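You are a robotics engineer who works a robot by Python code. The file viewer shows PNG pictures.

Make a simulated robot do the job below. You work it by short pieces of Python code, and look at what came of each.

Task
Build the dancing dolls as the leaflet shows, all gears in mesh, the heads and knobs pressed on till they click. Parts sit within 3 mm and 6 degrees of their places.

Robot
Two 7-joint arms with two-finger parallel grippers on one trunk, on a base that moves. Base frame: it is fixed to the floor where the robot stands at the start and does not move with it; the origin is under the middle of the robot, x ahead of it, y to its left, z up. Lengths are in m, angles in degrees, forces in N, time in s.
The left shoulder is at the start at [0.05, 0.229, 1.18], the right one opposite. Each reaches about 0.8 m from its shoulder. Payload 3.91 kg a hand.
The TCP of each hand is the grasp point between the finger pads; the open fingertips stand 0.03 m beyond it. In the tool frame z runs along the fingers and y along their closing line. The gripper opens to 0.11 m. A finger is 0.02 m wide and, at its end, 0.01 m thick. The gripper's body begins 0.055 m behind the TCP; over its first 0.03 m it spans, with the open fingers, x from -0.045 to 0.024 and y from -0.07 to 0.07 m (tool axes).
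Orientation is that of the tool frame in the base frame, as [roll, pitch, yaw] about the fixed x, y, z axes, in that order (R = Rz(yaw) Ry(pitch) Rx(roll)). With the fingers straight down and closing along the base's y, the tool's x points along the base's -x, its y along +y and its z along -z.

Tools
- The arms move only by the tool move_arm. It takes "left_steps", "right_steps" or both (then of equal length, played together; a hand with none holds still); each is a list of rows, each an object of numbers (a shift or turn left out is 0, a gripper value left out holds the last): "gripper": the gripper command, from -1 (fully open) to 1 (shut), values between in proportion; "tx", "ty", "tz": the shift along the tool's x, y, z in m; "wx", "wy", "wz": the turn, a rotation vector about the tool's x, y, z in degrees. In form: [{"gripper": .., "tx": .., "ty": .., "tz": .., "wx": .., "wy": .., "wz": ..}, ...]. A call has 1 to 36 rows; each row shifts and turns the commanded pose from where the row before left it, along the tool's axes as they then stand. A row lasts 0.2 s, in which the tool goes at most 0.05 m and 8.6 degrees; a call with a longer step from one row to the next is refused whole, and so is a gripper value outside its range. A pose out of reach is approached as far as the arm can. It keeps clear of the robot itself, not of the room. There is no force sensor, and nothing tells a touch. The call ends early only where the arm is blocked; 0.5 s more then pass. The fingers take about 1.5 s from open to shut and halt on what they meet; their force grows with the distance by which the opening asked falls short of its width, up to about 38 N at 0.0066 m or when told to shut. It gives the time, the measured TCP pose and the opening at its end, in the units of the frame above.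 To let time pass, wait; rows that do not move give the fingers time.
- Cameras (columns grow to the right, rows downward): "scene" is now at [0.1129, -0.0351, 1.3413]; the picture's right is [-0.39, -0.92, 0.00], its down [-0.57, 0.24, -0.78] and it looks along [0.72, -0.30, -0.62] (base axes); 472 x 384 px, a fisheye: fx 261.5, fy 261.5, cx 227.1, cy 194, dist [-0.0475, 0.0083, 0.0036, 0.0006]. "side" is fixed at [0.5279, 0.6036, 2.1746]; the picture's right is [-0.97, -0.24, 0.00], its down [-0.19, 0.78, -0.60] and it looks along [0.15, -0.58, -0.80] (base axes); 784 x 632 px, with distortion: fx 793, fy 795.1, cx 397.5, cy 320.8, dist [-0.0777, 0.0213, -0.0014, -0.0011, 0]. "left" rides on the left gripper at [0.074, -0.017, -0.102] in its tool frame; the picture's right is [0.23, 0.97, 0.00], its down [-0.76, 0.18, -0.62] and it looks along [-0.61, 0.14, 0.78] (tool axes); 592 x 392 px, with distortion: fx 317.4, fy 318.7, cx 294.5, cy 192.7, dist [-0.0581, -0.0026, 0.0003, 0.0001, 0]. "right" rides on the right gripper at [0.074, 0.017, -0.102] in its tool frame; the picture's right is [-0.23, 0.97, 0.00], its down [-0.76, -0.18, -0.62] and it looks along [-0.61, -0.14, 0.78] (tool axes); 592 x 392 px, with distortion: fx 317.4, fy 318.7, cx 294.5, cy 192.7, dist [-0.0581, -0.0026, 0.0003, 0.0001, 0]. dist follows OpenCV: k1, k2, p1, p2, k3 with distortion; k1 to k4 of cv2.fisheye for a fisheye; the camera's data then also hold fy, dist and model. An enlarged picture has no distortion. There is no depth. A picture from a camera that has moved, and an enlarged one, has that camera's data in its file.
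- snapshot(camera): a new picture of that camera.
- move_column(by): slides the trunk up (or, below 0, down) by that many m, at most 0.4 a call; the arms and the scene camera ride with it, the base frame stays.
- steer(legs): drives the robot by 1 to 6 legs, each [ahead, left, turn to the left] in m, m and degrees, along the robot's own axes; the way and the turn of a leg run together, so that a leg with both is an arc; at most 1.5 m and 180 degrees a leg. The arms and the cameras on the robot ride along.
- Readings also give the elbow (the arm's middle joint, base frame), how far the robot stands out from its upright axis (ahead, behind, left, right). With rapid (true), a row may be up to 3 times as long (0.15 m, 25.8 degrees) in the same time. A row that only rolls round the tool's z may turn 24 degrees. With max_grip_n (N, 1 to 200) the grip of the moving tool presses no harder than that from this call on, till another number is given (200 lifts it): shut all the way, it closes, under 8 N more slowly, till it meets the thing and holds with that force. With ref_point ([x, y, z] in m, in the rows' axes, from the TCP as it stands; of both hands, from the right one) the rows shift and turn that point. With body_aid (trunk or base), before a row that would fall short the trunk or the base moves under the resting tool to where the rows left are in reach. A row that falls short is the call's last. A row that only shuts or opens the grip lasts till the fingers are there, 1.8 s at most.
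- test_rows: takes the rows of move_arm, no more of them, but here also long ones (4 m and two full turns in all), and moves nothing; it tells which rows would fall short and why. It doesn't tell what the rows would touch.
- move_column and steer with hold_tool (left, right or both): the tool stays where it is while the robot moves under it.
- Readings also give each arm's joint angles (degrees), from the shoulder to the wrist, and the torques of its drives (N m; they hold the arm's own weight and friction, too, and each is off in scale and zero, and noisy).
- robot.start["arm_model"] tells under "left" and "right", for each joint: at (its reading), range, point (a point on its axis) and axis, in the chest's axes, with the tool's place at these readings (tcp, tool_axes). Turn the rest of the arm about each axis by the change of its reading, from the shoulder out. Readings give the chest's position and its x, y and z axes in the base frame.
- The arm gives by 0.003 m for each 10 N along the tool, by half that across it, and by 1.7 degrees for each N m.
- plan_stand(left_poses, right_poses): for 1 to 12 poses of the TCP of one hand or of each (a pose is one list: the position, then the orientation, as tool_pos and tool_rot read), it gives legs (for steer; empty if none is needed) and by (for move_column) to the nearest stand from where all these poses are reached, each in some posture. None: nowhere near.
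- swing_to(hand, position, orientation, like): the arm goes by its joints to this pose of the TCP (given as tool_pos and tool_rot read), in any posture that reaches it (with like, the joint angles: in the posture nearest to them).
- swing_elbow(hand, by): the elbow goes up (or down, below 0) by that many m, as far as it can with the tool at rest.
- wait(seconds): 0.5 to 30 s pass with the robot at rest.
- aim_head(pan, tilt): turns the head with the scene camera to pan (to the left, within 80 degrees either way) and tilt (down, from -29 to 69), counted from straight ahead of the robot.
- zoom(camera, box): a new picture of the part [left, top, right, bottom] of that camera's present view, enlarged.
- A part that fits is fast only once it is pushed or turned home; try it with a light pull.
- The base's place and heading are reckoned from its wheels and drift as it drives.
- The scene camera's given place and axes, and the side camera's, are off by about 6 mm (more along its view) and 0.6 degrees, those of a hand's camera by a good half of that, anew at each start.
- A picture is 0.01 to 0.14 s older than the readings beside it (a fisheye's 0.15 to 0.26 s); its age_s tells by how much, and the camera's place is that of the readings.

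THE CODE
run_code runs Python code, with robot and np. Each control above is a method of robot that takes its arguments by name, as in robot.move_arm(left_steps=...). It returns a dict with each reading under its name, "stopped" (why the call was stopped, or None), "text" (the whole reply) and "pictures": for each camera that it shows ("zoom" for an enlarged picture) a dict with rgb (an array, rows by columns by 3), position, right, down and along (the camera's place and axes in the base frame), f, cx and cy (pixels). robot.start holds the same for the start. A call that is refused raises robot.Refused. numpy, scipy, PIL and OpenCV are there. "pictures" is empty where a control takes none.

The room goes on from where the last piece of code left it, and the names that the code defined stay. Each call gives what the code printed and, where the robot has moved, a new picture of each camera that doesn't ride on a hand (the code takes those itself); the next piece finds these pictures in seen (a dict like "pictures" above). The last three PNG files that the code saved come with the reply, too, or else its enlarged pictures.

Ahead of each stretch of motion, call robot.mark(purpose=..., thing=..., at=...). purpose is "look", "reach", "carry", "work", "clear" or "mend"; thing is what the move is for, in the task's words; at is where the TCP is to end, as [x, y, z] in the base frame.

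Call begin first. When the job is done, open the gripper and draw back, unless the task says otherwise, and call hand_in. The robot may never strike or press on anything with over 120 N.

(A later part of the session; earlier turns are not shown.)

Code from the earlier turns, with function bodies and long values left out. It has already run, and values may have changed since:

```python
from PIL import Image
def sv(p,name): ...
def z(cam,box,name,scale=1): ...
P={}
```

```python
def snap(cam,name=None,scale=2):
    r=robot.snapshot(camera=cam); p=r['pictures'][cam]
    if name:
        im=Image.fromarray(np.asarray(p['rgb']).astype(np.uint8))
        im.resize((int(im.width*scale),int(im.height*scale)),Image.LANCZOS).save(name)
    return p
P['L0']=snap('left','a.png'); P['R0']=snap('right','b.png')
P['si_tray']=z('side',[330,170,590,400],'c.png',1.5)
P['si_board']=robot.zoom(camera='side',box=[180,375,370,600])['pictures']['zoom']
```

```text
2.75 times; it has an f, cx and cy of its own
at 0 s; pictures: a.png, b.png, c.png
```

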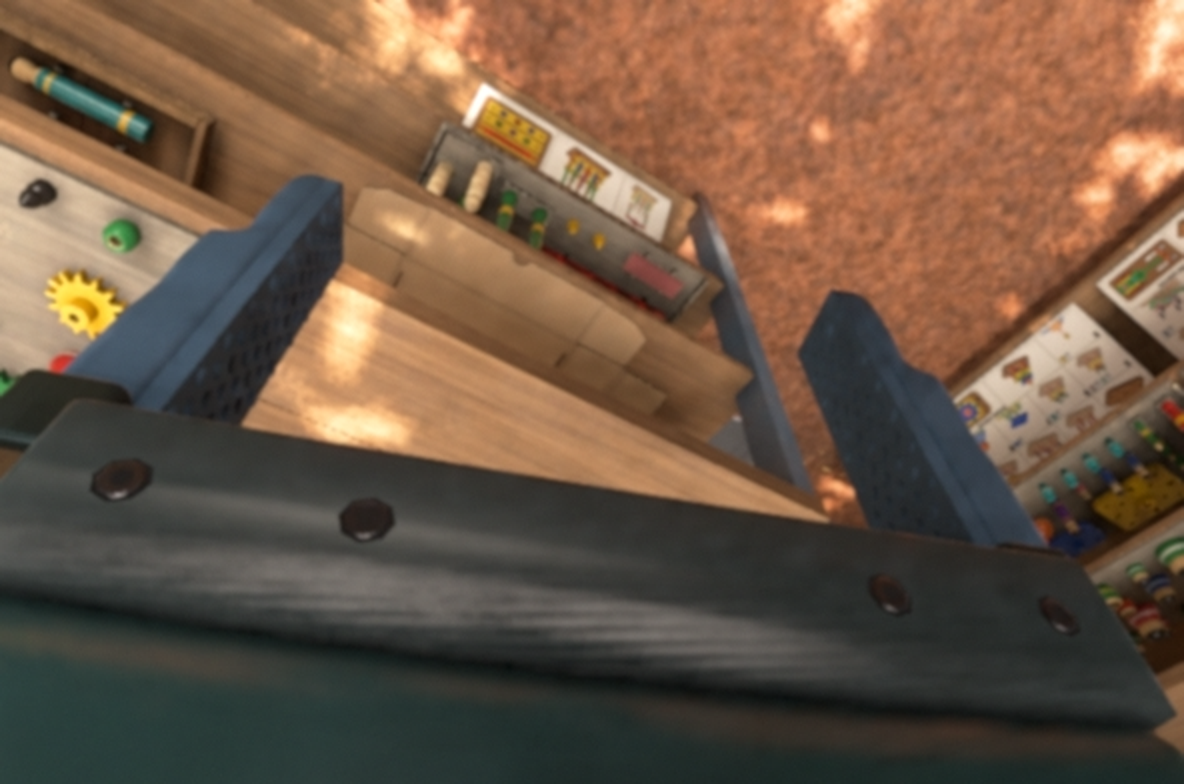

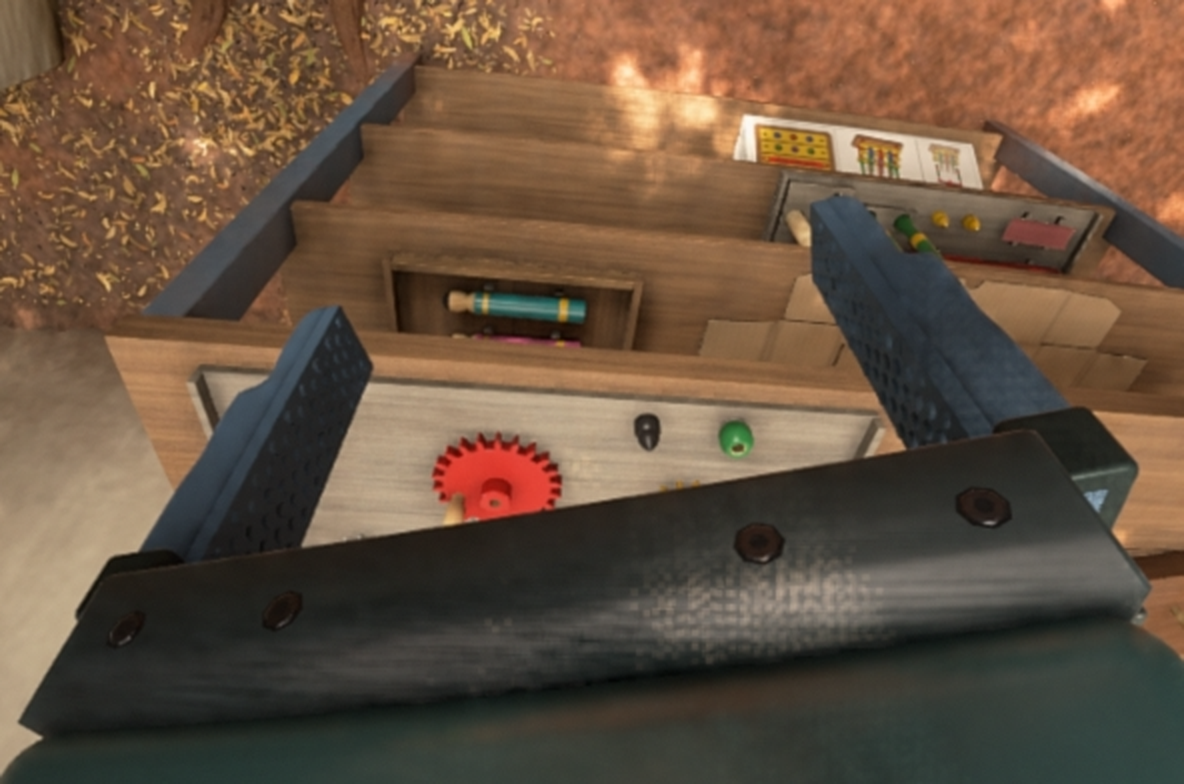

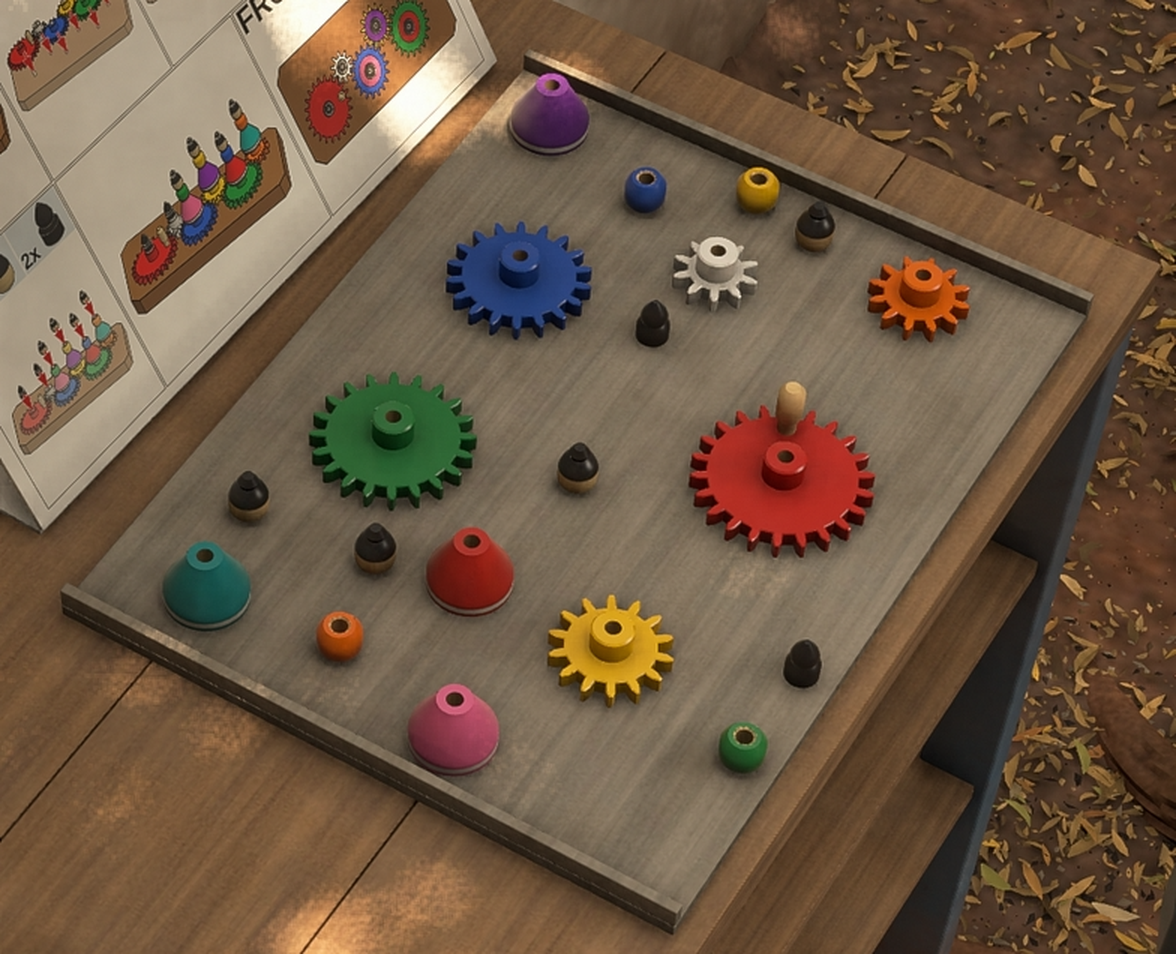

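```python
import cv2
from scipy.spatial.transform import Rotation as Rot
def ray(p,uv,s=1):
    u=(uv[0]+0.5)/s-0.5; v=(uv[1]+0.5)/s-0.5
    fy=p.get('fy',p['f'])
    if 'dist' in p:
        K=np.array([[p['f'],0,p['cx']],[0,fy,p['cy']],[0,0,1]])
        pt=np.array([[[u,v]]],float)
        if p['model']=='fisheye': x,y=cv2.fisheye.undistortPoints(pt,K,np.array(p['dist']))[0,0]
        else: x,y=cv2.undistortPoints(pt,K,np.array(p['dist']))[0,0]
    else: x=(u-p['cx'])/p['f']; y=(v-p['cy'])/fy
    d=x*p['right']+y*p['down']+p['along']
    return np.array(p['position']),d/np.linalg.norm(d)
def tri(rays):
    A=np.zeros((3,3));b=np.zeros(3)
    for o,d in rays:
        M=np.eye(3)-np.outer(d,d);A+=M;b+=M@o
    X=np.linalg.solve(A,b)
    return X,[float(np.linalg.norm(np.cross(X-o,d))) for o,d in rays]
def onz(r,zz):
    o,d=r; return o+d*(zz-o[2])/d[2]
def proj(p,X,s=1):
    X=np.atleast_2d(X)-p['position']
    c=np.stack([X@p['right'],X@p['down'],X@p['along']],1)
    fy=p.get('fy',p['f'])
    K=np.array([[p['f'],0,p['cx']],[0,fy,p['cy']],[0,0,1]])
    if 'dist' in p:
        if p['model']=='fisheye': uv=cv2.fisheye.projectPoints(c[None],np.zeros(3),np.zeros(3),K,np.array(p['dist']))[0][0]
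        else: uv=cv2.projectPoints(c,np.zeros(3),np.zeros(3),K,np.array(p['dist']))[0][:,0]
    else: uv=np.stack([c[:,0]/c[:,2]*p['f']+p['cx'],c[:,1]/c[:,2]*fy+p['cy']],1)
    return (uv+0.5)*s-0.5
np.set_printoptions(precision=4,suppress=True,linewidth=160)
OBS={ # name: [(pic,uv,scale)]
'p1':[('sc_board',(178,674),2.5),('si_board',(490,666),1.5)],
'p2':[('sc_board',(363,603),2.5),('si_board',(480,516),1.5)],
'p3':[('sc_board',(432,502),2.5),('si_board',(589,394),1.5)],
'p4':[('sc_board',(582,426),2.5),('si_board',(536,264),1.5)],
'p5':[('sc_board',(742,455),2.5),('si_board',(680,180),1.5)],
'p6':[('sc_board',(857,381),2.5),('si_board',(615,66),1.5)],
'b1':[('sc_board',(213,749),2.5),('si_board',(501,701),1.5)],
'b2':[('sc_board',(391,677),2.5),('si_board',(492,553),1.5)],
'b3':[('sc_board',(508,713),2.5),('si_board',(615,488),1.5)],
'b4':[('sc_board',(642,628),2.5),('si_board',(564,362),1.5)],
'b5':[('sc_board',(794,660),2.5),('si_board',(699,281),1.5)],
'b6':[('sc_board',(900,580),2.5),('si_board',(638,170),1.5)],
'teal':[('sc_tray1',(213,142),2.5),('si_tray',(205,555),1.5)],
'pink':[('sc_tray1',(237,498),2.5),('si_tray',(455,699),1.5)],
'reds':[('sc_tray1',(612,372),2.5),('si_tray',(472,541),1.5)],
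'purple':[('sc_tray2',(545,238),2.5),('si_tray',(552,85),1.5)],
'orangeb':[('sc_tray1',(278,357),2.5),('si_tray',(340,626),1.5)],
'greenb':[('sc_tray1',(644,931),2.5),('si_tray',(744,737),1.5)],
'blueb':[('sc_tray2',(560,387),2.5),('si_tray',(646,178),1.5)],
'g_green':[('sc_tray1',(782,217),2.5),('si_tray',(393,416),1.5)],
'g_yellow':[('sc_tray1',(668,634),2.5),('si_tray',(612,628),1.5)],
'g_blue':[('sc_tray2',(260,342),2.5),('si_tray',(520,255),1.5)],
'g_white':[('sc_tray2',(546,483),2.5),('si_tray',(718,251),1.5)],
'g_red':[('sc_tray2',(306,691),2.5),('si_tray',(786,457),1.5)],
'g_orange':[('sc_tray2',(845,678),2.5),('si_tray',(923,275),1.5)],
'handle':[('sc_tray2',(404,607),2.5),('si_tray',(793,387),1.5)],
'h1':[('sc_tray1',(443,127),2.5),('si_tray',(248,475),1.5)],
'h2':[('sc_tray1',(512,281),2.5),('si_tray',(375,527),1.5)],
'h3':[('sc_tray1',(1008,410),2.5),('si_tray',(579,447),1.5)],
'k1':[('sc_tray1',(974,887),2.5),('si_tray',(806,643),1.5)],
'k2':[('sc_tray2',(368,463),2.5),('si_tray',(655,302),1.5)],
'trayc':[('sc_tray1',(114,1103),2.5),('si_tray',(676,922),1.5)],
}
X0={}
for k,o in OBS.items():
    X,e=tri([ray(P[a],uv,s) for a,uv,s in o]); X0[k]=X; print(k,X,np.round(e,4))
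```

```text
p1 [0.8889 0.1709 0.909 ] [0.0002 0.0002]
p2 [0.9153 0.1118 0.9086] [0.0005 0.0005]
p3 [0.8748 0.0726 0.9632] [0.0002 0.0002]
p4 [0.916  0.0219 0.962 ] [0.0004 0.0004]
p5 [ 0.8707 -0.0298  0.9623] [0.0008 0.0008]
p6 [ 0.9159 -0.0765  0.9615] [0.0012 0.0012]
b1 [0.8892 0.1719 0.8761] [0.0005 0.0005]
b2 [0.9149 0.1129 0.8759] [0. 0.]
b3 [0.8746 0.073  0.8752] [0.0005 0.0005]
b4 [0.9153 0.0229 0.8755] [0.0007 0.0007]
b5 [ 0.871  -0.029   0.8748] [0.001 0.001]
b6 [ 0.9156 -0.0759  0.8739] [0.0012 0.0012]
teal [ 0.8331 -0.3613  0.8854] [0.003 0.003]
pink [ 0.692  -0.3044  0.8875] [0.0026 0.0026]
reds [ 0.7056 -0.4019  0.8861] [0.003 0.003]
purple [ 0.7349 -0.7374  0.8797] [0.0038 0.0038]
orangeb [ 0.7594 -0.3451  0.8717] [0.0027 0.0027]
greenb [ 0.5532 -0.3265  0.873 ] [0.0027 0.0027]
blueb [ 0.6712 -0.692   0.8664] [0.0035 0.0035]
g_green [ 0.7655 -0.4825  0.8737] [0.0033 0.0033]
g_yellow [ 0.6277 -0.3731  0.8765] [0.0027 0.0027]
g_blue [ 0.7259 -0.6121  0.872 ] [0.0036 0.0036]
g_white [ 0.6223 -0.6415  0.8719] [0.0035 0.0035]
g_red [ 0.5624 -0.5034  0.8755] [0.0031 0.0031]
g_orange [ 0.512  -0.6509  0.8718] [0.0036 0.0036]
handle [ 0.5663 -0.5357  0.8928] [0.0035 0.0035]
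h1 [ 0.8271 -0.4212  0.8795] [0.0031 0.0031]
h2 [ 0.7559 -0.4034  0.8802] [0.003 0.003]
h3 [ 0.6667 -0.4809  0.8795] [0.003 0.003]
k1 [ 0.5332 -0.385   0.8799] [0.0024 0.0024]
k2 [ 0.648  -0.5929  0.8759] [0.0032 0.0032]
trayc [ 0.566  -0.2244  0.8564] [0.0036 0.0036]
at 0 s; pictures: none, as the robot has not moved
```

```python
p=z('side',[480,380,784,632],'a.png',1.3); P['si_base']=p
p=z('scene',[0,180,472,384],'b.png',2.5); P['sc_low']=p
S=robot.start['pictures']
for nm,a,b in [('front left',(43,229),None),('front right',(389,214),(598,234)),('back right',(328,134),None)]:
    print(nm,onz(ray(S['scene'],a),0.85), onz(ray(S['side'],b),0.85) if b else '')
for uv in [(41,468),(598,234),(325,631),(437,161),(480,420)]: print(uv,onz(ray(S['side'],uv),0.85))
print(proj(S['side'],np.array([[0.3,0,0.0],[0.3,-0.3,0],[0.25,-0.25,0.2],[0.25,0,0.2],[0,0,0]])))
```

```text
2.43 times; it has an f, cx and cy of its own
0.42 times; it has an f, cx and cy of its own
front left [0.7454 0.3257 0.85  ] 
front right [ 0.3887 -0.7142  0.85  ] [ 0.3844 -0.7151  0.85  ]
back right [ 0.9247 -0.8997  0.85  ] 
(41, 468) [1.3304 0.1309 0.85  ]
(598, 234) [ 0.3844 -0.7151  0.85  ]
(325, 631) [0.731  0.2792 0.85  ]
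(437, 161) [ 0.795  -0.8643  0.85  ]
(480, 420) [ 0.5591 -0.1712  0.85  ]
[[536.6359 656.1767]
 [552.3231 550.1428]
 [581.0995 544.3219]
 [568.9636 640.1762]
 [650.2337 683.1203]]
at 0 s; pictures: a.png, b.png
```

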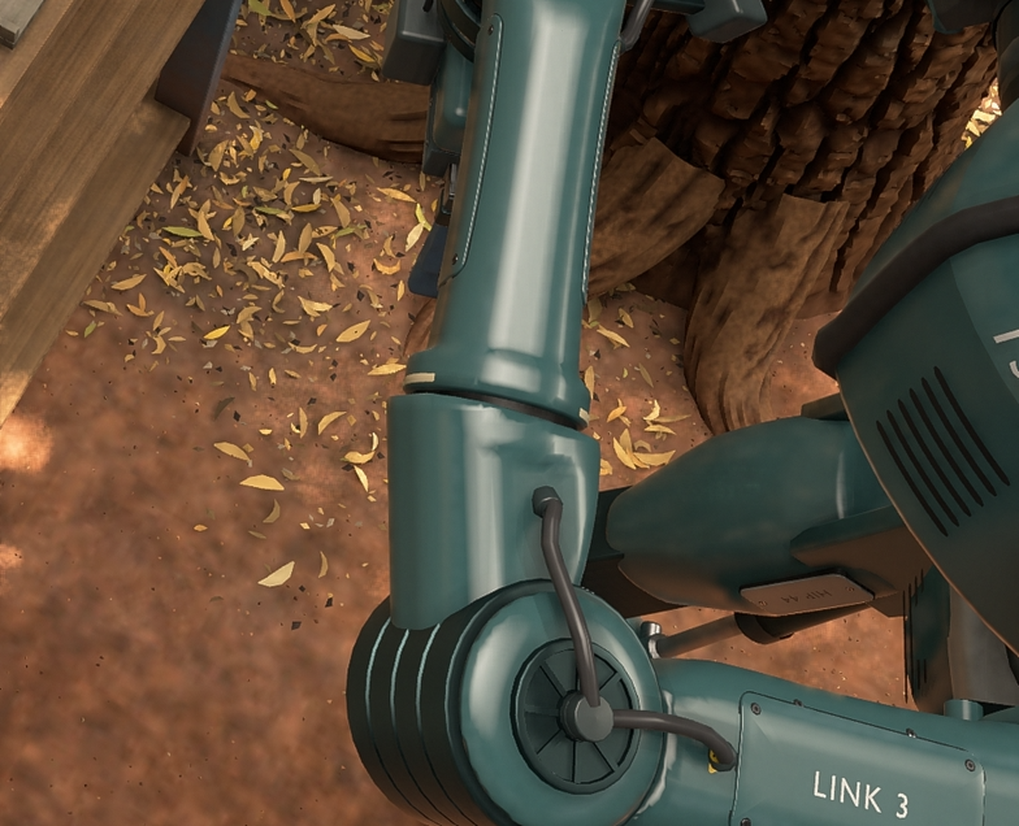

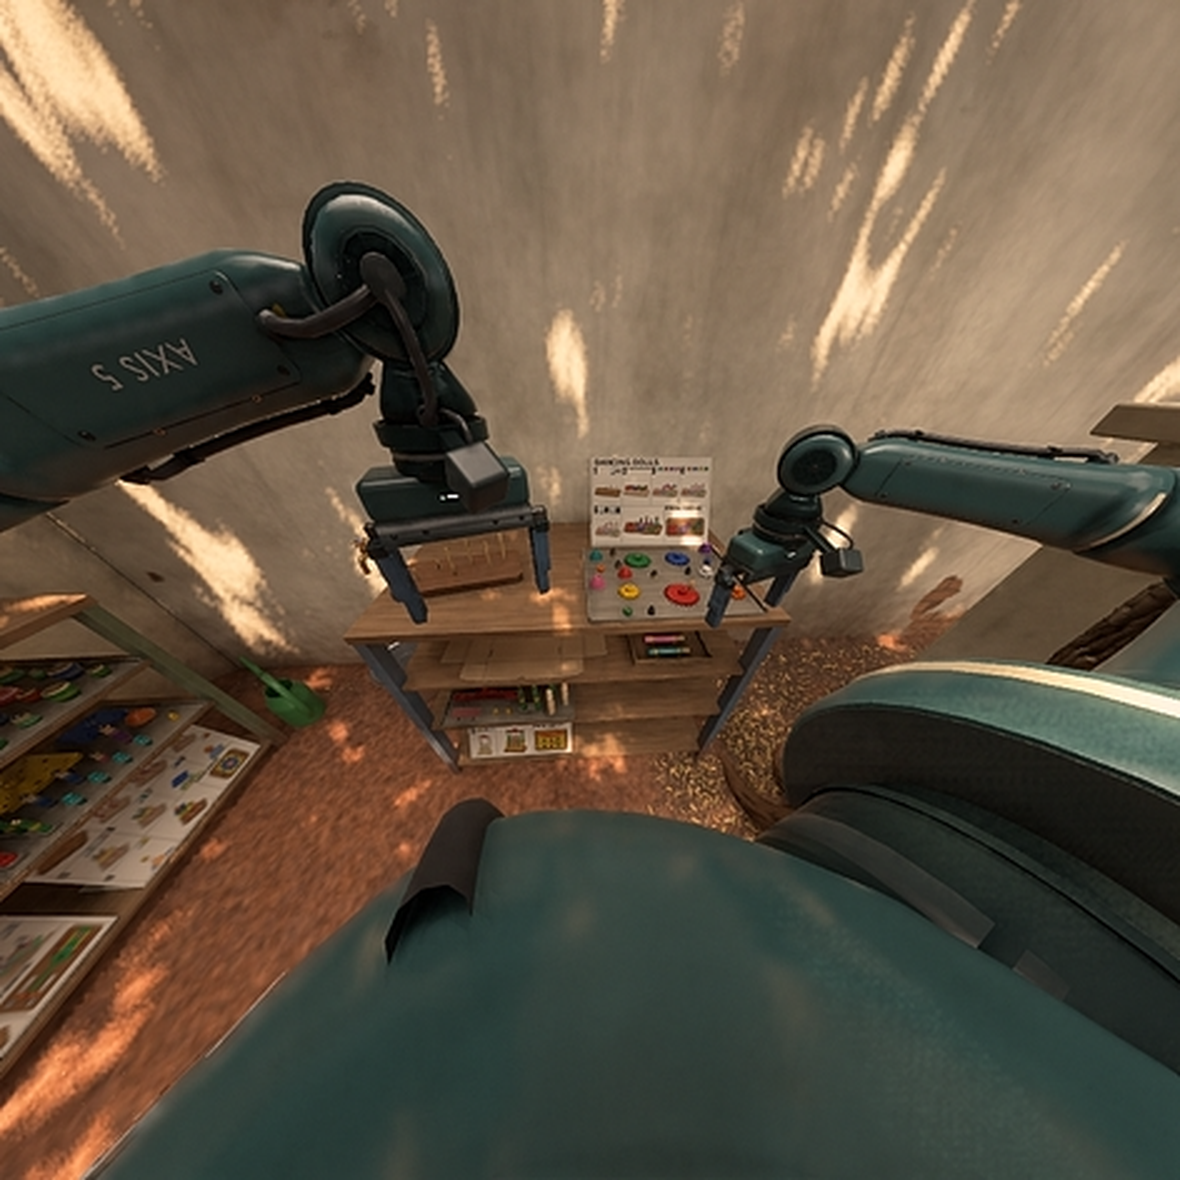

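```python
TH=np.radians(-19.0); eu=np.array([np.cos(TH),np.sin(TH),0]); ev=np.array([-np.sin(TH),np.cos(TH),0])
X0['yellowb']=onz(ray(P['si_tray'],(759,178),1.5),0.866); X0['h4']=onz(ray(P['si_tray'],(818,206),1.5),0.875)
for k,X in X0.items(): print(k, round(X@eu,3), round(X@ev,3), round(X[2],3))
for uv in [(480+600/1.3/2.43,380+530/1.3/2.43)]:
    pass
for uv in [(600,530),(590,560),(900,600),(820,430)]:
    o,d=ray(P['si_base'],uv,1.3)
    for yy in (0.06,0,-0.06): print(uv,o+d*(yy-o[1])/d[1])
def Rtool(az,tilt,flip=False):
    # fingers lean toward azimuth az by tilt; camera on the robot's side unless flip
    R=Rot.from_euler('z',az,degrees=True)*Rot.from_euler('y',-tilt,degrees=True)*Rot.from_matrix(np.diag([-1,1,-1.]))
    if flip: R=R*Rot.from_euler('z',180,degrees=True)
    return R
def pose6(p,R): return [float(x) for x in list(p)+list(R.as_euler('xyz',degrees=True))]
for tilt in (0,15,25,35):
    ps=[pose6([*X0['purple'][:2],0.885],Rtool(-50,tilt)),pose6([*X0['p1'][:2],0.92],Rtool(30,tilt)),pose6([*X0['p6'][:2],1.02],Rtool(10,tilt))]
    r=robot.plan_stand(right_poses=ps); print(tilt,r['text'])
for k in ('purple','p6'):
    r=robot.plan_stand(right_poses=[pose6([*X0[k][:2],0.885],Rtool(-20,0))]); print(k,r['text'])
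r=robot.plan_stand(right_poses=[pose6([*(eu*1.15)[:2],0.9],Rtool(-20,0))]); print(r['text'])
r=robot.plan_stand(right_poses=[pose6([*(eu*1.05)[:2],0.9],Rtool(-20,0))]); print(r['text'])
```

```text
p1 0.785 0.451 0.909
p2 0.829 0.404 0.909
p3 0.804 0.353 0.963
p4 0.859 0.319 0.962
p5 0.833 0.255 0.962
p6 0.891 0.226 0.961
b1 0.785 0.452 0.876
b2 0.828 0.405 0.876
b3 0.803 0.354 0.875
b4 0.858 0.32 0.875
b5 0.833 0.256 0.875
b6 0.89 0.226 0.874
teal 0.905 -0.07 0.885
pink 0.753 -0.062 0.887
reds 0.798 -0.15 0.886
purple 0.935 -0.458 0.88
orangeb 0.83 -0.079 0.872
greenb 0.629 -0.129 0.873
blueb 0.86 -0.436 0.866
g_green 0.881 -0.207 0.874
g_yellow 0.715 -0.148 0.876
g_blue 0.886 -0.342 0.872
g_white 0.797 -0.404 0.872
g_red 0.696 -0.293 0.875
g_orange 0.696 -0.449 0.872
handle 0.71 -0.322 0.893
h1 0.919 -0.129 0.88
h2 0.846 -0.135 0.88
h3 0.787 -0.238 0.879
k1 0.629 -0.19 0.88
k2 0.806 -0.35 0.876
trayc 0.608 -0.028 0.856
yellowb 0.808 -0.475 0.866
h4 0.767 -0.465 0.875
(600, 530) [0.2351 0.06   0.9856]
(600, 530) [0.2028 0.     0.8544]
(600, 530) [ 0.1705 -0.06    0.7231]
(590, 560) [0.2301 0.06   0.9485]
(590, 560) [0.1973 0.     0.8132]
(590, 560) [ 0.1644 -0.06    0.6779]
(900, 600) [0.0936 0.06   0.985 ]
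(900, 600) [0.0457 0.     0.8537]
(900, 600) [-0.0022 -0.06    0.7224]
(820, 430) [0.1812 0.06   1.137 ]
(820, 430) [0.1429 0.     1.0225]
(820, 430) [ 0.1046 -0.06    0.908 ]
0 legs: None
by: None
15 legs: [[0.225, -0.15, 0.0], [0.0, 0.0, 60.0]]
by: -0.1
25 legs: [[0.3, 0.0, 0.0], [0.0, 0.0, 30.0]]
by: -0.1
35 legs: [[0.3, 0.0, 0.0], [0.0, 0.0, 15.0]]
by: -0.1
purple legs: [[0.225, -0.225, 0.0], [0.0, 0.0, 30.0]]
by: -0.1
p6 legs: [[0.3, 0.0, 0.0], [0.0, 0.0, 30.0]]
by: 0.0
legs: None
by: None
legs: [[0.3, 0.0, 0.0], [0.0, 0.0, 30.0]]
by: -0.1
at 0 s; pictures: scene, side
```

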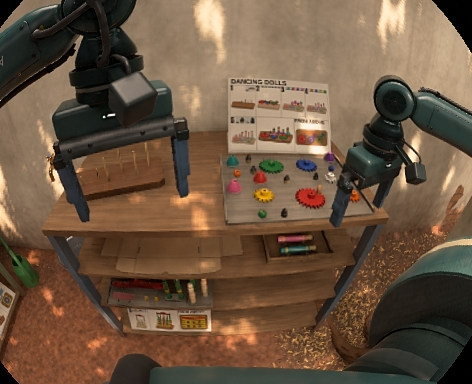

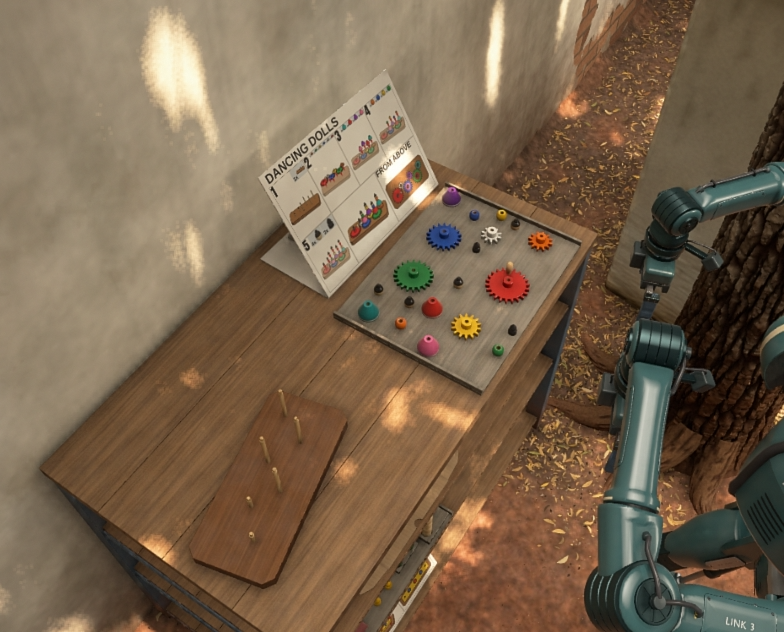

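```python
def q(p,az=0,tilt=0):
    r=robot.plan_stand(right_poses=[pose6(p,Rtool(az,tilt))])
    L=r['legs']
    if L is None: return None
    x=np.zeros(2);h=0
    for a,b,c in L:
        x=x+np.array([a,b]) ; h+=c
    return (x.round(3).tolist(),h,r['by'],'u',round(float(x@eu[:2]),3))
for p in ([-1.0,0,0.95],[-1.3,0,0.95],[-1.6,0,0.95],[0,1.2,1.3],[0.2,-1.3,1.2]):
    print(p,q(p))
for u in (1.06,1.08,1.10,1.12,1.14):
    for v in (-0.3,-0.15,0,0.2):
        print(u,v,q([*(eu*u+ev*v)[:2],0.95]))
```

```text
[-1.0, 0, 0.95] ([-0.6, 0.075], 0.0, 0.0, 'u', -0.592)
[-1.3, 0, 0.95] ([-0.9, 0.075], 0.0, 0.0, 'u', -0.875)
[-1.6, 0, 0.95] ([-1.2, 0.075], 0.0, 0.0, 'u', -1.159)
[0, 1.2, 1.3] ([-0.225, 1.125], 0.0, 0.0, 'u', -0.579)
[0.2, -1.3, 1.2] None
1.06 -0.3 ([0.225, -0.225], 30.0, 0.0, 'u', 0.286)
1.06 -0.15 ([0.225, -0.225], 60.0, 0.0, 'u', 0.286)
1.06 0 ([0.3, 0.0], 30.0, 0.0, 'u', 0.284)
1.06 0.2 ([0.3, 0.0], 60.0, 0.0, 'u', 0.284)
1.08 -0.3 None
1.08 -0.15 ([0.225, -0.225], 60.0, 0.0, 'u', 0.286)
1.08 0 ([0.3, 0.0], 60.0, 0.0, 'u', 0.284)
1.08 0.2 ([0.3, 0.0], 60.0, 0.0, 'u', 0.284)
1.1 -0.3 None
1.1 -0.15 None
1.1 0 None
1.1 0.2 None
1.12 -0.3 None
1.12 -0.15 None
1.12 0 None
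1.12 0.2 None
1.14 -0.3 None
1.14 -0.15 None
1.14 0 None
1.14 0.2 None
at 0 s; pictures: scene, side
```

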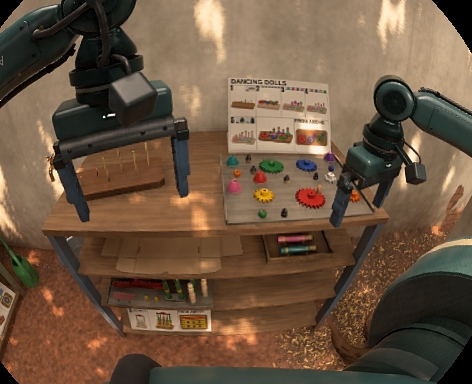

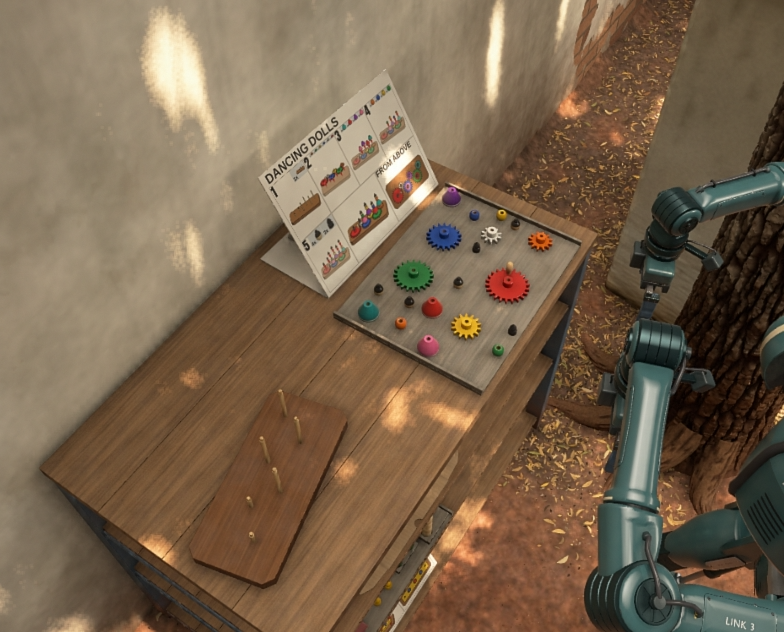

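```python
def zoom_at(cam,X,half,full=None):
    full=full or snap(cam)
    u,v=proj(full,X)[0]
    H,W=full['rgb'].shape[:2]
    hy=half*H/W if cam!='scene' else half
    box=[float(u-half),float(v-hy),float(u+half),float(v+hy)]
    box=[int(round(b)) for b in box]
    box=[max(box[0],0),max(box[1],0),min(box[2],W),min(box[3],H)]
    return robot.zoom(camera=cam,box=box)['pictures']['zoom']
def crop(p,X,hw,s):
    u,v=proj(p,X)[0]; u0=int(round(u))-hw; v0=int(round(v))-hw
    im=Image.fromarray(p['rgb'].astype(np.uint8)).crop((u0,v0,u0+2*hw,v0+2*hw)).resize((int(2*hw*s),int(2*hw*s)),Image.BICUBIC)
    return im,(u0,v0,s)
def sheet(ims,cols,name):
    w=max(i.width for i in ims);h=max(i.height for i in ims);rows=(len(ims)+cols-1)//cols
    S_=Image.new('RGB',(w*cols,h*rows))
    for n,i in enumerate(ims): S_.paste(i,((n%cols)*w,(n//cols)*h))
    S_.save(name)
PARTS=['g_orange','g_green','g_yellow','g_blue','g_white','g_red','teal','reds','purple','pink','orangeb','blueb','yellowb','greenb','h1','h2','h3','h4','k1','k2']
PINS=['p1','p2','p3','p4','p5','p6']
Z0={}
fs=snap('scene'); fd=snap('side')
for k in PARTS+PINS:
    c=X0[k]-np.array([0,0,0.012])
    Z0['scene',k]=zoom_at('scene',c,32,fs); Z0['side',k]=zoom_at('side',c,60,fd)
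print(Z0['scene','h3']['f'],Z0['side','h3']['f'])
ims=[crop(Z0['scene',k],X0[k]-[0,0,0.012],64,3)[0] for k in ['h3','k1','greenb','pink','p3','p1','g_yellow','h2','k2']]
sheet(ims,3,'a.png')
ims=[crop(Z0['side',k],X0[k]-[0,0,0.012],64,3)[0] for k in ['h3','k1','greenb','pink','p3','p1','g_yellow','h2','k2']]
sheet(ims,3,'b.png')
```

```text
1760.8 5167.5
at 0 s; pictures: a.png, b.png
```

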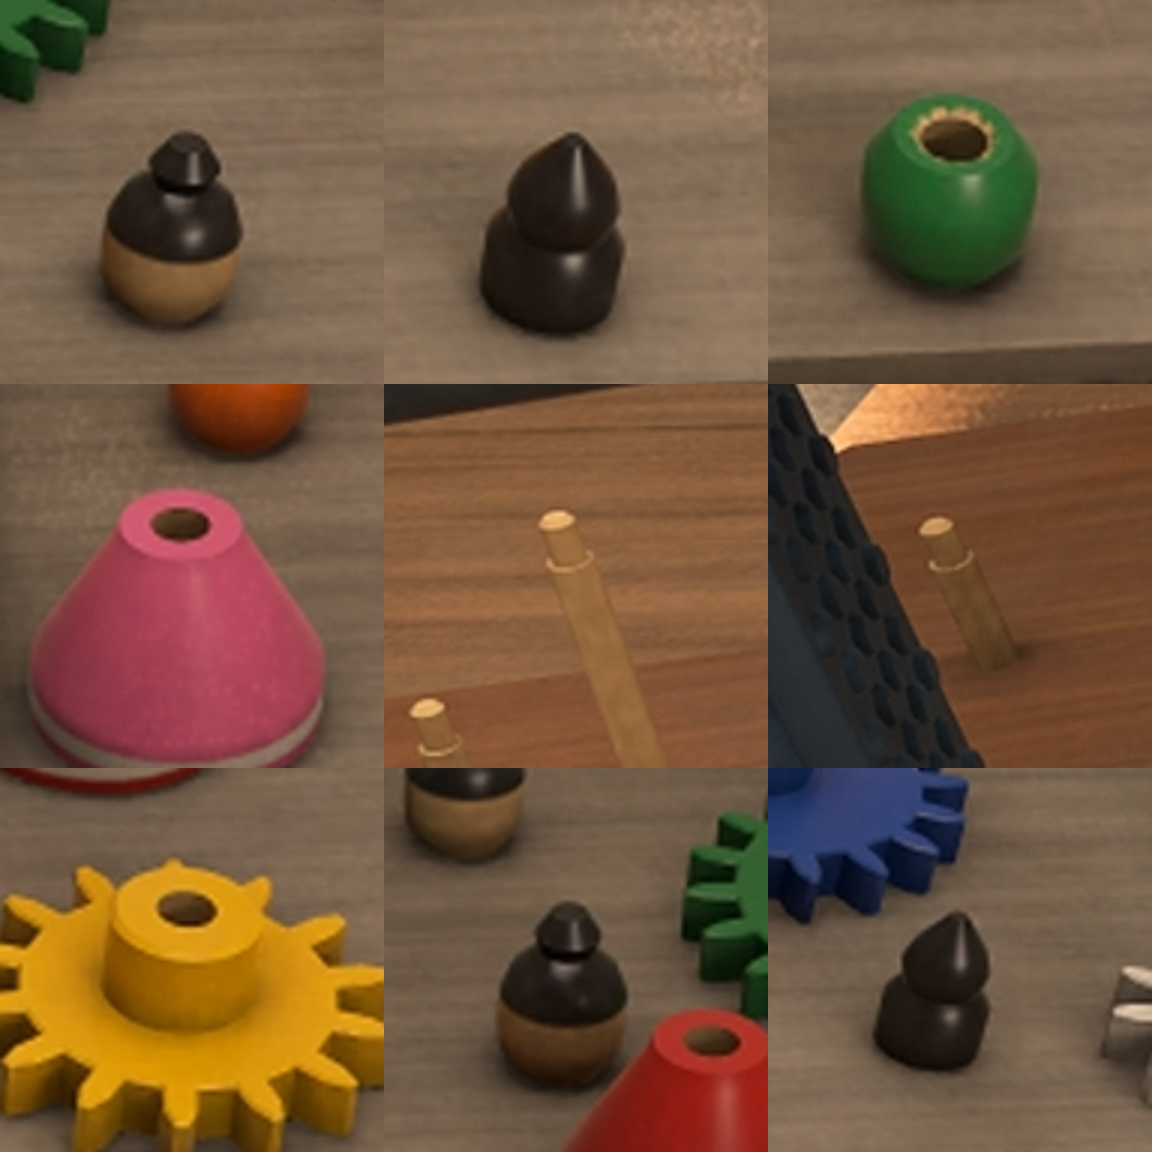

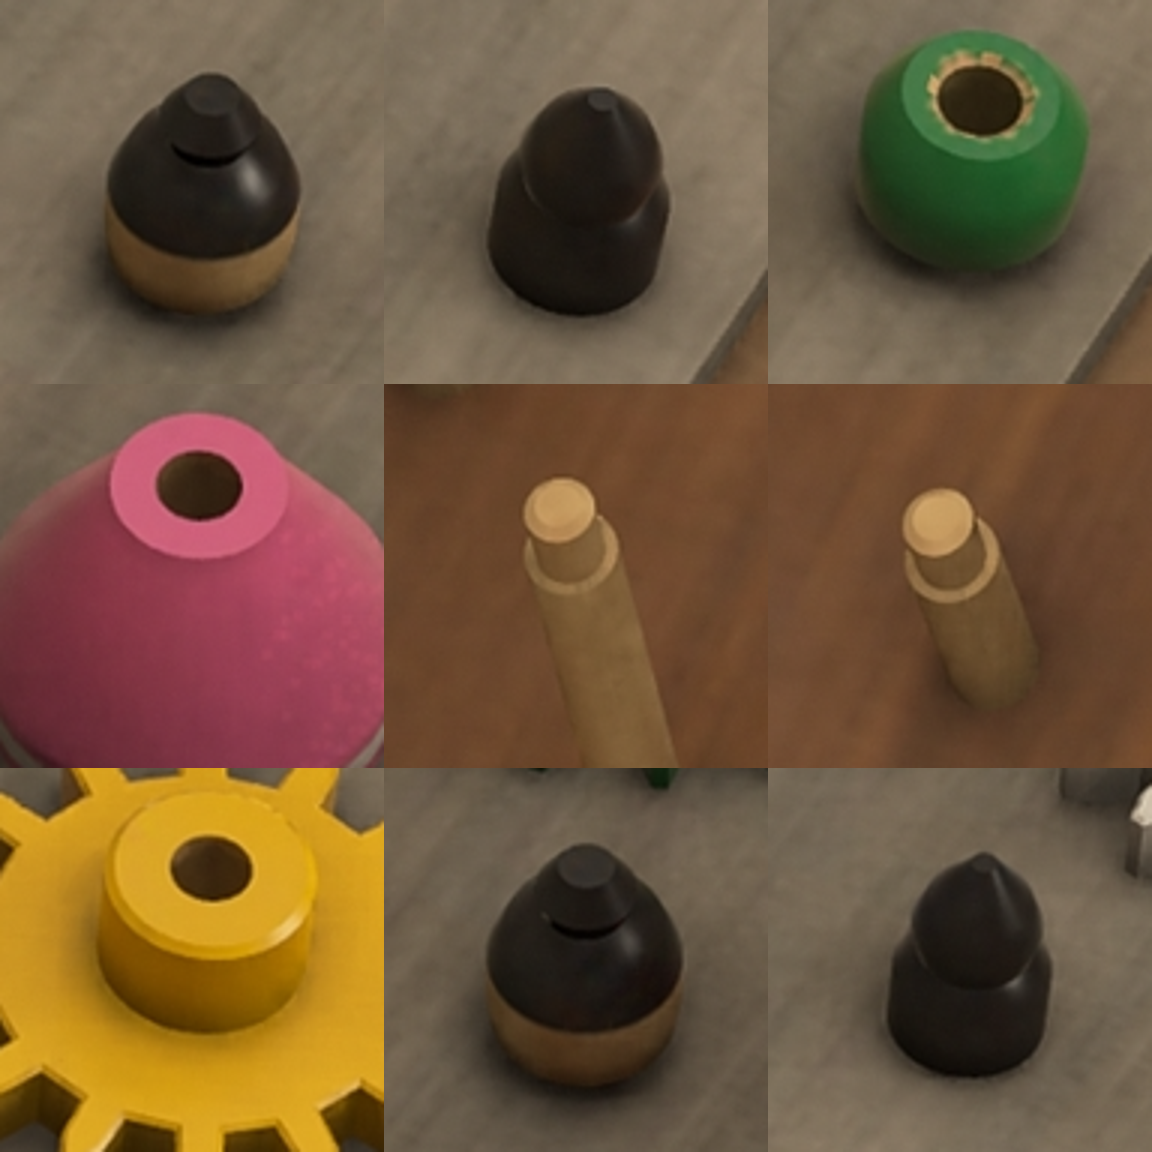

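```python
from scipy.optimize import least_squares
AM=robot.start['arm_model']
def fk(q,hand='right'):
    m=AM[hand]; R=np.eye(3); t=np.zeros(3); pts=[]
    for i in range(7):
        a=np.array(m['axis'][i]);a/=np.linalg.norm(a); p=np.array(m['point'][i])
        pts.append(R@p+t)
        Ri=Rot.from_rotvec(a*np.radians(q[i]-m['at'][i])).as_matrix()
        t=t+R@(p-Ri@p); R=R@Ri
    return R@np.array(m['tcp'])+t, R@np.array(m['tool_axes']).T, pts
def ik(p,Rm,q0,hand='right',w=0.0005):
    rg=np.array(AM[hand]['range'])
    def f(q):
        a,b,_=fk(q,hand)
        return np.r_[(a-p)*100,Rot.from_matrix(b.T@Rm).as_rotvec()*20,(q-q0)*w]
    s=least_squares(f,np.clip(q0,rg[:,0]+3.1,rg[:,1]-3.1),bounds=(rg[:,0]+3,rg[:,1]-3))
    return s.x,np.linalg.norm(s.fun[:3])/100
q0=np.array(AM['right']['at'])
def evalstand(x,y,h,items):
    Rb=Rot.from_euler('z',h,degrees=True); c=np.array([x,y,1.18])
    for nm,p,az,tilt in items:
        pl=Rb.inv().apply(np.array(p)-c); Rl=(Rb.inv()*Rtool(az,tilt)).as_matrix()
        qq,e=ik(pl,Rl,q0); _,_,pts=fk(qq)
        print(f"{nm:9s} err {e:.4f} d {np.linalg.norm(pts[5]-pts[1]):.3f} q",np.round(qq),'elbow',np.round(Rb.apply(pts[3])+c,2))
items=[(k,[*X0[k][:2],0.885],-20,0) for k in PARTS]+[('purple t',[*X0['purple'][:2],0.883],-60,18),('greenb hi',[*X0['greenb'][:2],0.96],-20,0)]+[(k,[*X0[k][:2],zz],0,0) for k in ('p1','p2','p6') for zz in (0.915,1.02)]
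evalstand(0.30,0.02,25,items)
```

```text
g_orange  err 0.0000 d 0.501 q [-37. 108. -99.  78.  62.  54.  83.] elbow [ 0.61 -0.42  1.24]
g_green   err 0.0000 d 0.464 q [ 14. 113. -66.  89. 123. -45.  13.] elbow [ 0.55 -0.44  1.28]
g_yellow  err 0.0000 d 0.297 q [ 14. 128. -79. 129.  92. -23.  50.] elbow [ 0.51 -0.42  1.35]
g_blue    err 0.0000 d 0.539 q [ 23. 108. -85.  64. 144. -51. -19.] elbow [ 0.54 -0.45  1.25]
g_white   err 0.0000 d 0.519 q [  59.  121. -112.   71.  127.  -53.  -20.] elbow [ 0.44 -0.47  1.25]
g_red     err 0.0000 d 0.373 q [  45.  135. -109.  112.  111.  -33.    5.] elbow [ 0.4  -0.44  1.32]
teal      err 0.0000 d 0.449 q [ -1. 101. -32.  93. 102. -58.  41.] elbow [ 0.59 -0.44  1.23]
reds      err 0.0000 d 0.369 q [ 13. 121. -69. 113. 109. -34.  35.] elbow [ 0.53 -0.43  1.32]
purple    err 0.0211 d 0.611 q [-10.  81.  -4.   8. 102. -74. -39.] elbow [ 0.58 -0.44  1.13]
pink      err 0.0000 d 0.304 q [  9. 118. -56. 128.  88. -38.  67.] elbow [ 0.55 -0.43  1.31]
orangeb   err 0.0000 d 0.379 q [  6. 113. -50. 111. 102. -44.  49.] elbow [ 0.57 -0.43  1.29]
blueb     err 0.0000 d 0.583 q [  37.  102. -111.   43.  161.  -59.  -39.] elbow [ 0.54 -0.46  1.21]
yellowb   err 0.0000 d 0.581 q [  90.  117. -119.   44.  112.  -70.  -32.] elbow [ 0.45 -0.48  1.17]
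greenb    err 0.0116 d 0.242 q [ 28. 130. -95. 141.  70. -27.  65.] elbow [ 0.47 -0.43  1.34]
h1        err 0.0000 d 0.473 q [  3. 105. -42.  86. 111. -54.  28.] elbow [ 0.58 -0.44  1.25]
h2        err 0.0000 d 0.407 q [ 10. 115. -59. 104. 112. -41.  33.] elbow [ 0.55 -0.43  1.3 ]
h3        err 0.0000 d 0.400 q [ 26. 123. -87. 106. 120. -34.  12.] elbow [ 0.49 -0.44  1.32]
h4        err 0.0000 d 0.550 q [  84.  126. -116.   59.  110.  -66.  -27.] elbow [ 0.4  -0.47  1.19]
k1        err 0.0000 d 0.259 q [-11. 133. -87. 137. 118.  11.  18.] elbow [ 0.58 -0.37  1.37]
k2        err 0.0000 d 0.485 q [  44.  120. -103.   82.  130.  -45.  -12.] elbow [ 0.47 -0.46  1.28]
purple t  err 0.0000 d 0.595 q [  29.   96. -103.   34.  161.  -44.    3.] elbow [ 0.56 -0.45  1.19]
greenb hi err 0.0237 d 0.242 q [ 51. 144. -90. 141. 100. -54.  37.] elbow [ 0.36 -0.43  1.33]
p1        err 0.1064 d 0.434 q [-63. 144.  45.  97. 109. -41.  73.] elbow [ 0.73 -0.22  1.28]
p1        err 0.0745 d 0.455 q [-63. 144.  58.  91. 111. -58.  72.] elbow [ 0.73 -0.22  1.29]
p2        err 0.0793 d 0.452 q [-63. 144.  41.  92. 112. -44.  66.] elbow [ 0.73 -0.22  1.28]
p2        err 0.0494 d 0.476 q [-63. 144.  55.  85. 113. -63.  64.] elbow [ 0.73 -0.22  1.29]
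p6        err 0.0000 d 0.488 q [  50.   44.  -39.   82.   59. -104.   46.] elbow [ 0.7  -0.28  1.04]
p6        err 0.0000 d 0.483 q [-50. 140.  29.  83. 127. -66.  43.] elbow [ 0.7  -0.26  1.32]
at 0 s; pictures: none, as the robot has not moved
```

```python
th=np.radians(25); d=np.array([0.30,0.02])
c,s=np.cos(th/2),np.sin(th/2)
ab=np.array([[c,s],[-s,c]])@d*(th/2)/s
print(ab)
robot.mark(purpose='reach',thing='gears on the tray',at=[0.735,-0.183,1.086])
r=robot.steer(legs=[[float(ab[0]),float(ab[1]),25.0]])
print(r['text'])
LAST=r
```

```text
[ 0.2996 -0.0458]
time: 2.4
left_tool_pos: [0.6404, 0.1547, 1.1889]
left_tool_rot: [-179.9, 0.0, -155.4]
left_gripper_width: 0.1102
left_joint angles: [109.9, 11.6, -74.7, 96.5, -67.5, 105.9, -89.2]
left_joint torques: [13.32, 1.26, 5.31, -2.14, -0.03, 0.09, -0.26]
left_elbow: [0.5087, 0.4099, 1.2892]
right_tool_pos: [0.7478, -0.185, 1.0859]
right_tool_rot: [180.0, 0.0, -155.4]
right_gripper_width: 0.1099
right_joint angles: [10.5, 102.5, 3.5, 126.8, 108.3, -93.8, 36.6]
right_joint torques: [4.12, 8.29, 5.65, -2.47, 0.03, 0.12, -0.07]
right_elbow: [0.587, -0.436, 1.2518]
trunk travel left (down, up): [-0.4, 0.103]
robot x, y, heading: [0.3112, 0.0202, 24.8]
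stands out: [0.409, 0.295, 0.33, 0.601]
chest position: [0.3133, 0.0221, 1.1802]
chest axes: [[0.9094, 0.4158, -0.0003], [-0.4158, 0.9094, 0.0001], [0.0003, 0.0, 1.0]]
head pan, tilt: [-22.8, 38.4]
at 2 s; pictures: scene, side
```

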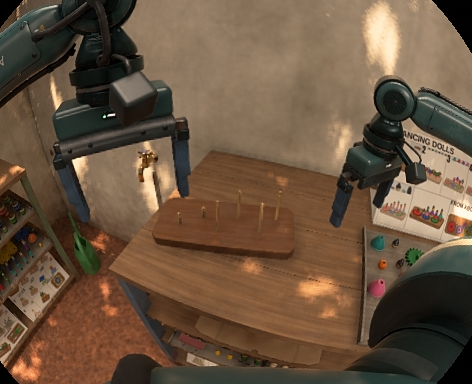

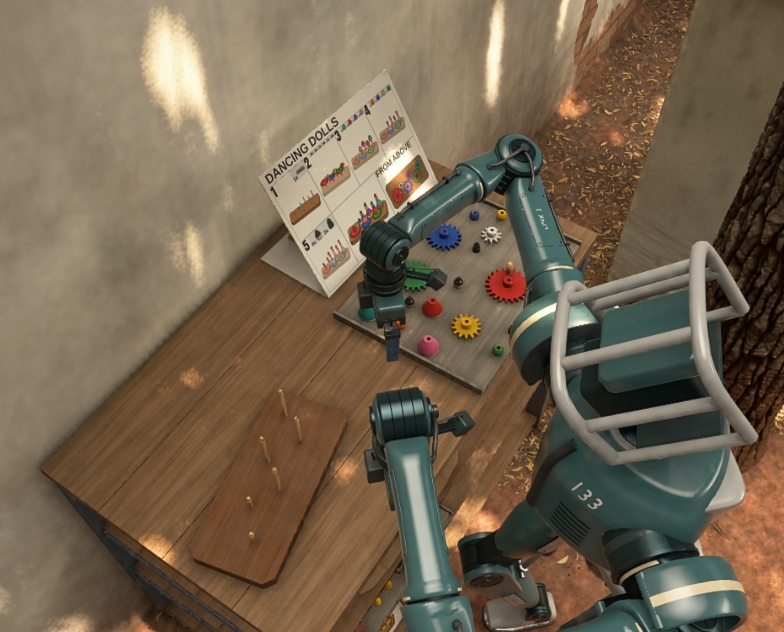

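```python
P['R1']=snap('right','a.png'); P['L1']=snap('left','b.png')
P['sc1_board']=z('scene',[150,170,300,270],'c.png',2.5)
def tool(r,hand='right'):
    return np.array(r[hand+'_tool_pos']),Rot.from_euler('xyz',r[hand+'_tool_rot'],degrees=True)
def camT(p): return np.array(p['position']),np.stack([p['right'],p['down'],p['along']],1)
for r_,p in ((robot.start,P['R0']),(LAST,P['R1'])):
    t,R=tool(r_); c,C=camT(p); print(R.inv().apply(c-t),R.as_matrix().T@C, r_['right_tool_pos'])
r=robot.snapshot(camera='right'); print(r.keys()); print(r['text'])
```

```text
2.94 times; it has an f, cx and cy of its own
[ 0.0736  0.0155 -0.1025] [[-0.2249 -0.7609 -0.6086]
 [ 0.9744 -0.1746 -0.1418]
 [ 0.0016 -0.6249  0.7807]] [0.3086, -0.3675, 1.0859]
[ 0.075   0.0163 -0.1021] [[-0.2284 -0.7616 -0.6065]
 [ 0.9736 -0.1781 -0.1428]
 [ 0.0007 -0.623   0.7822]] [0.7478, -0.185, 1.0859]
dict_keys(['stopped', 'text', 'taken', 'pictures'])
taken
at 2 s; pictures: a.png, b.png, c.png
```

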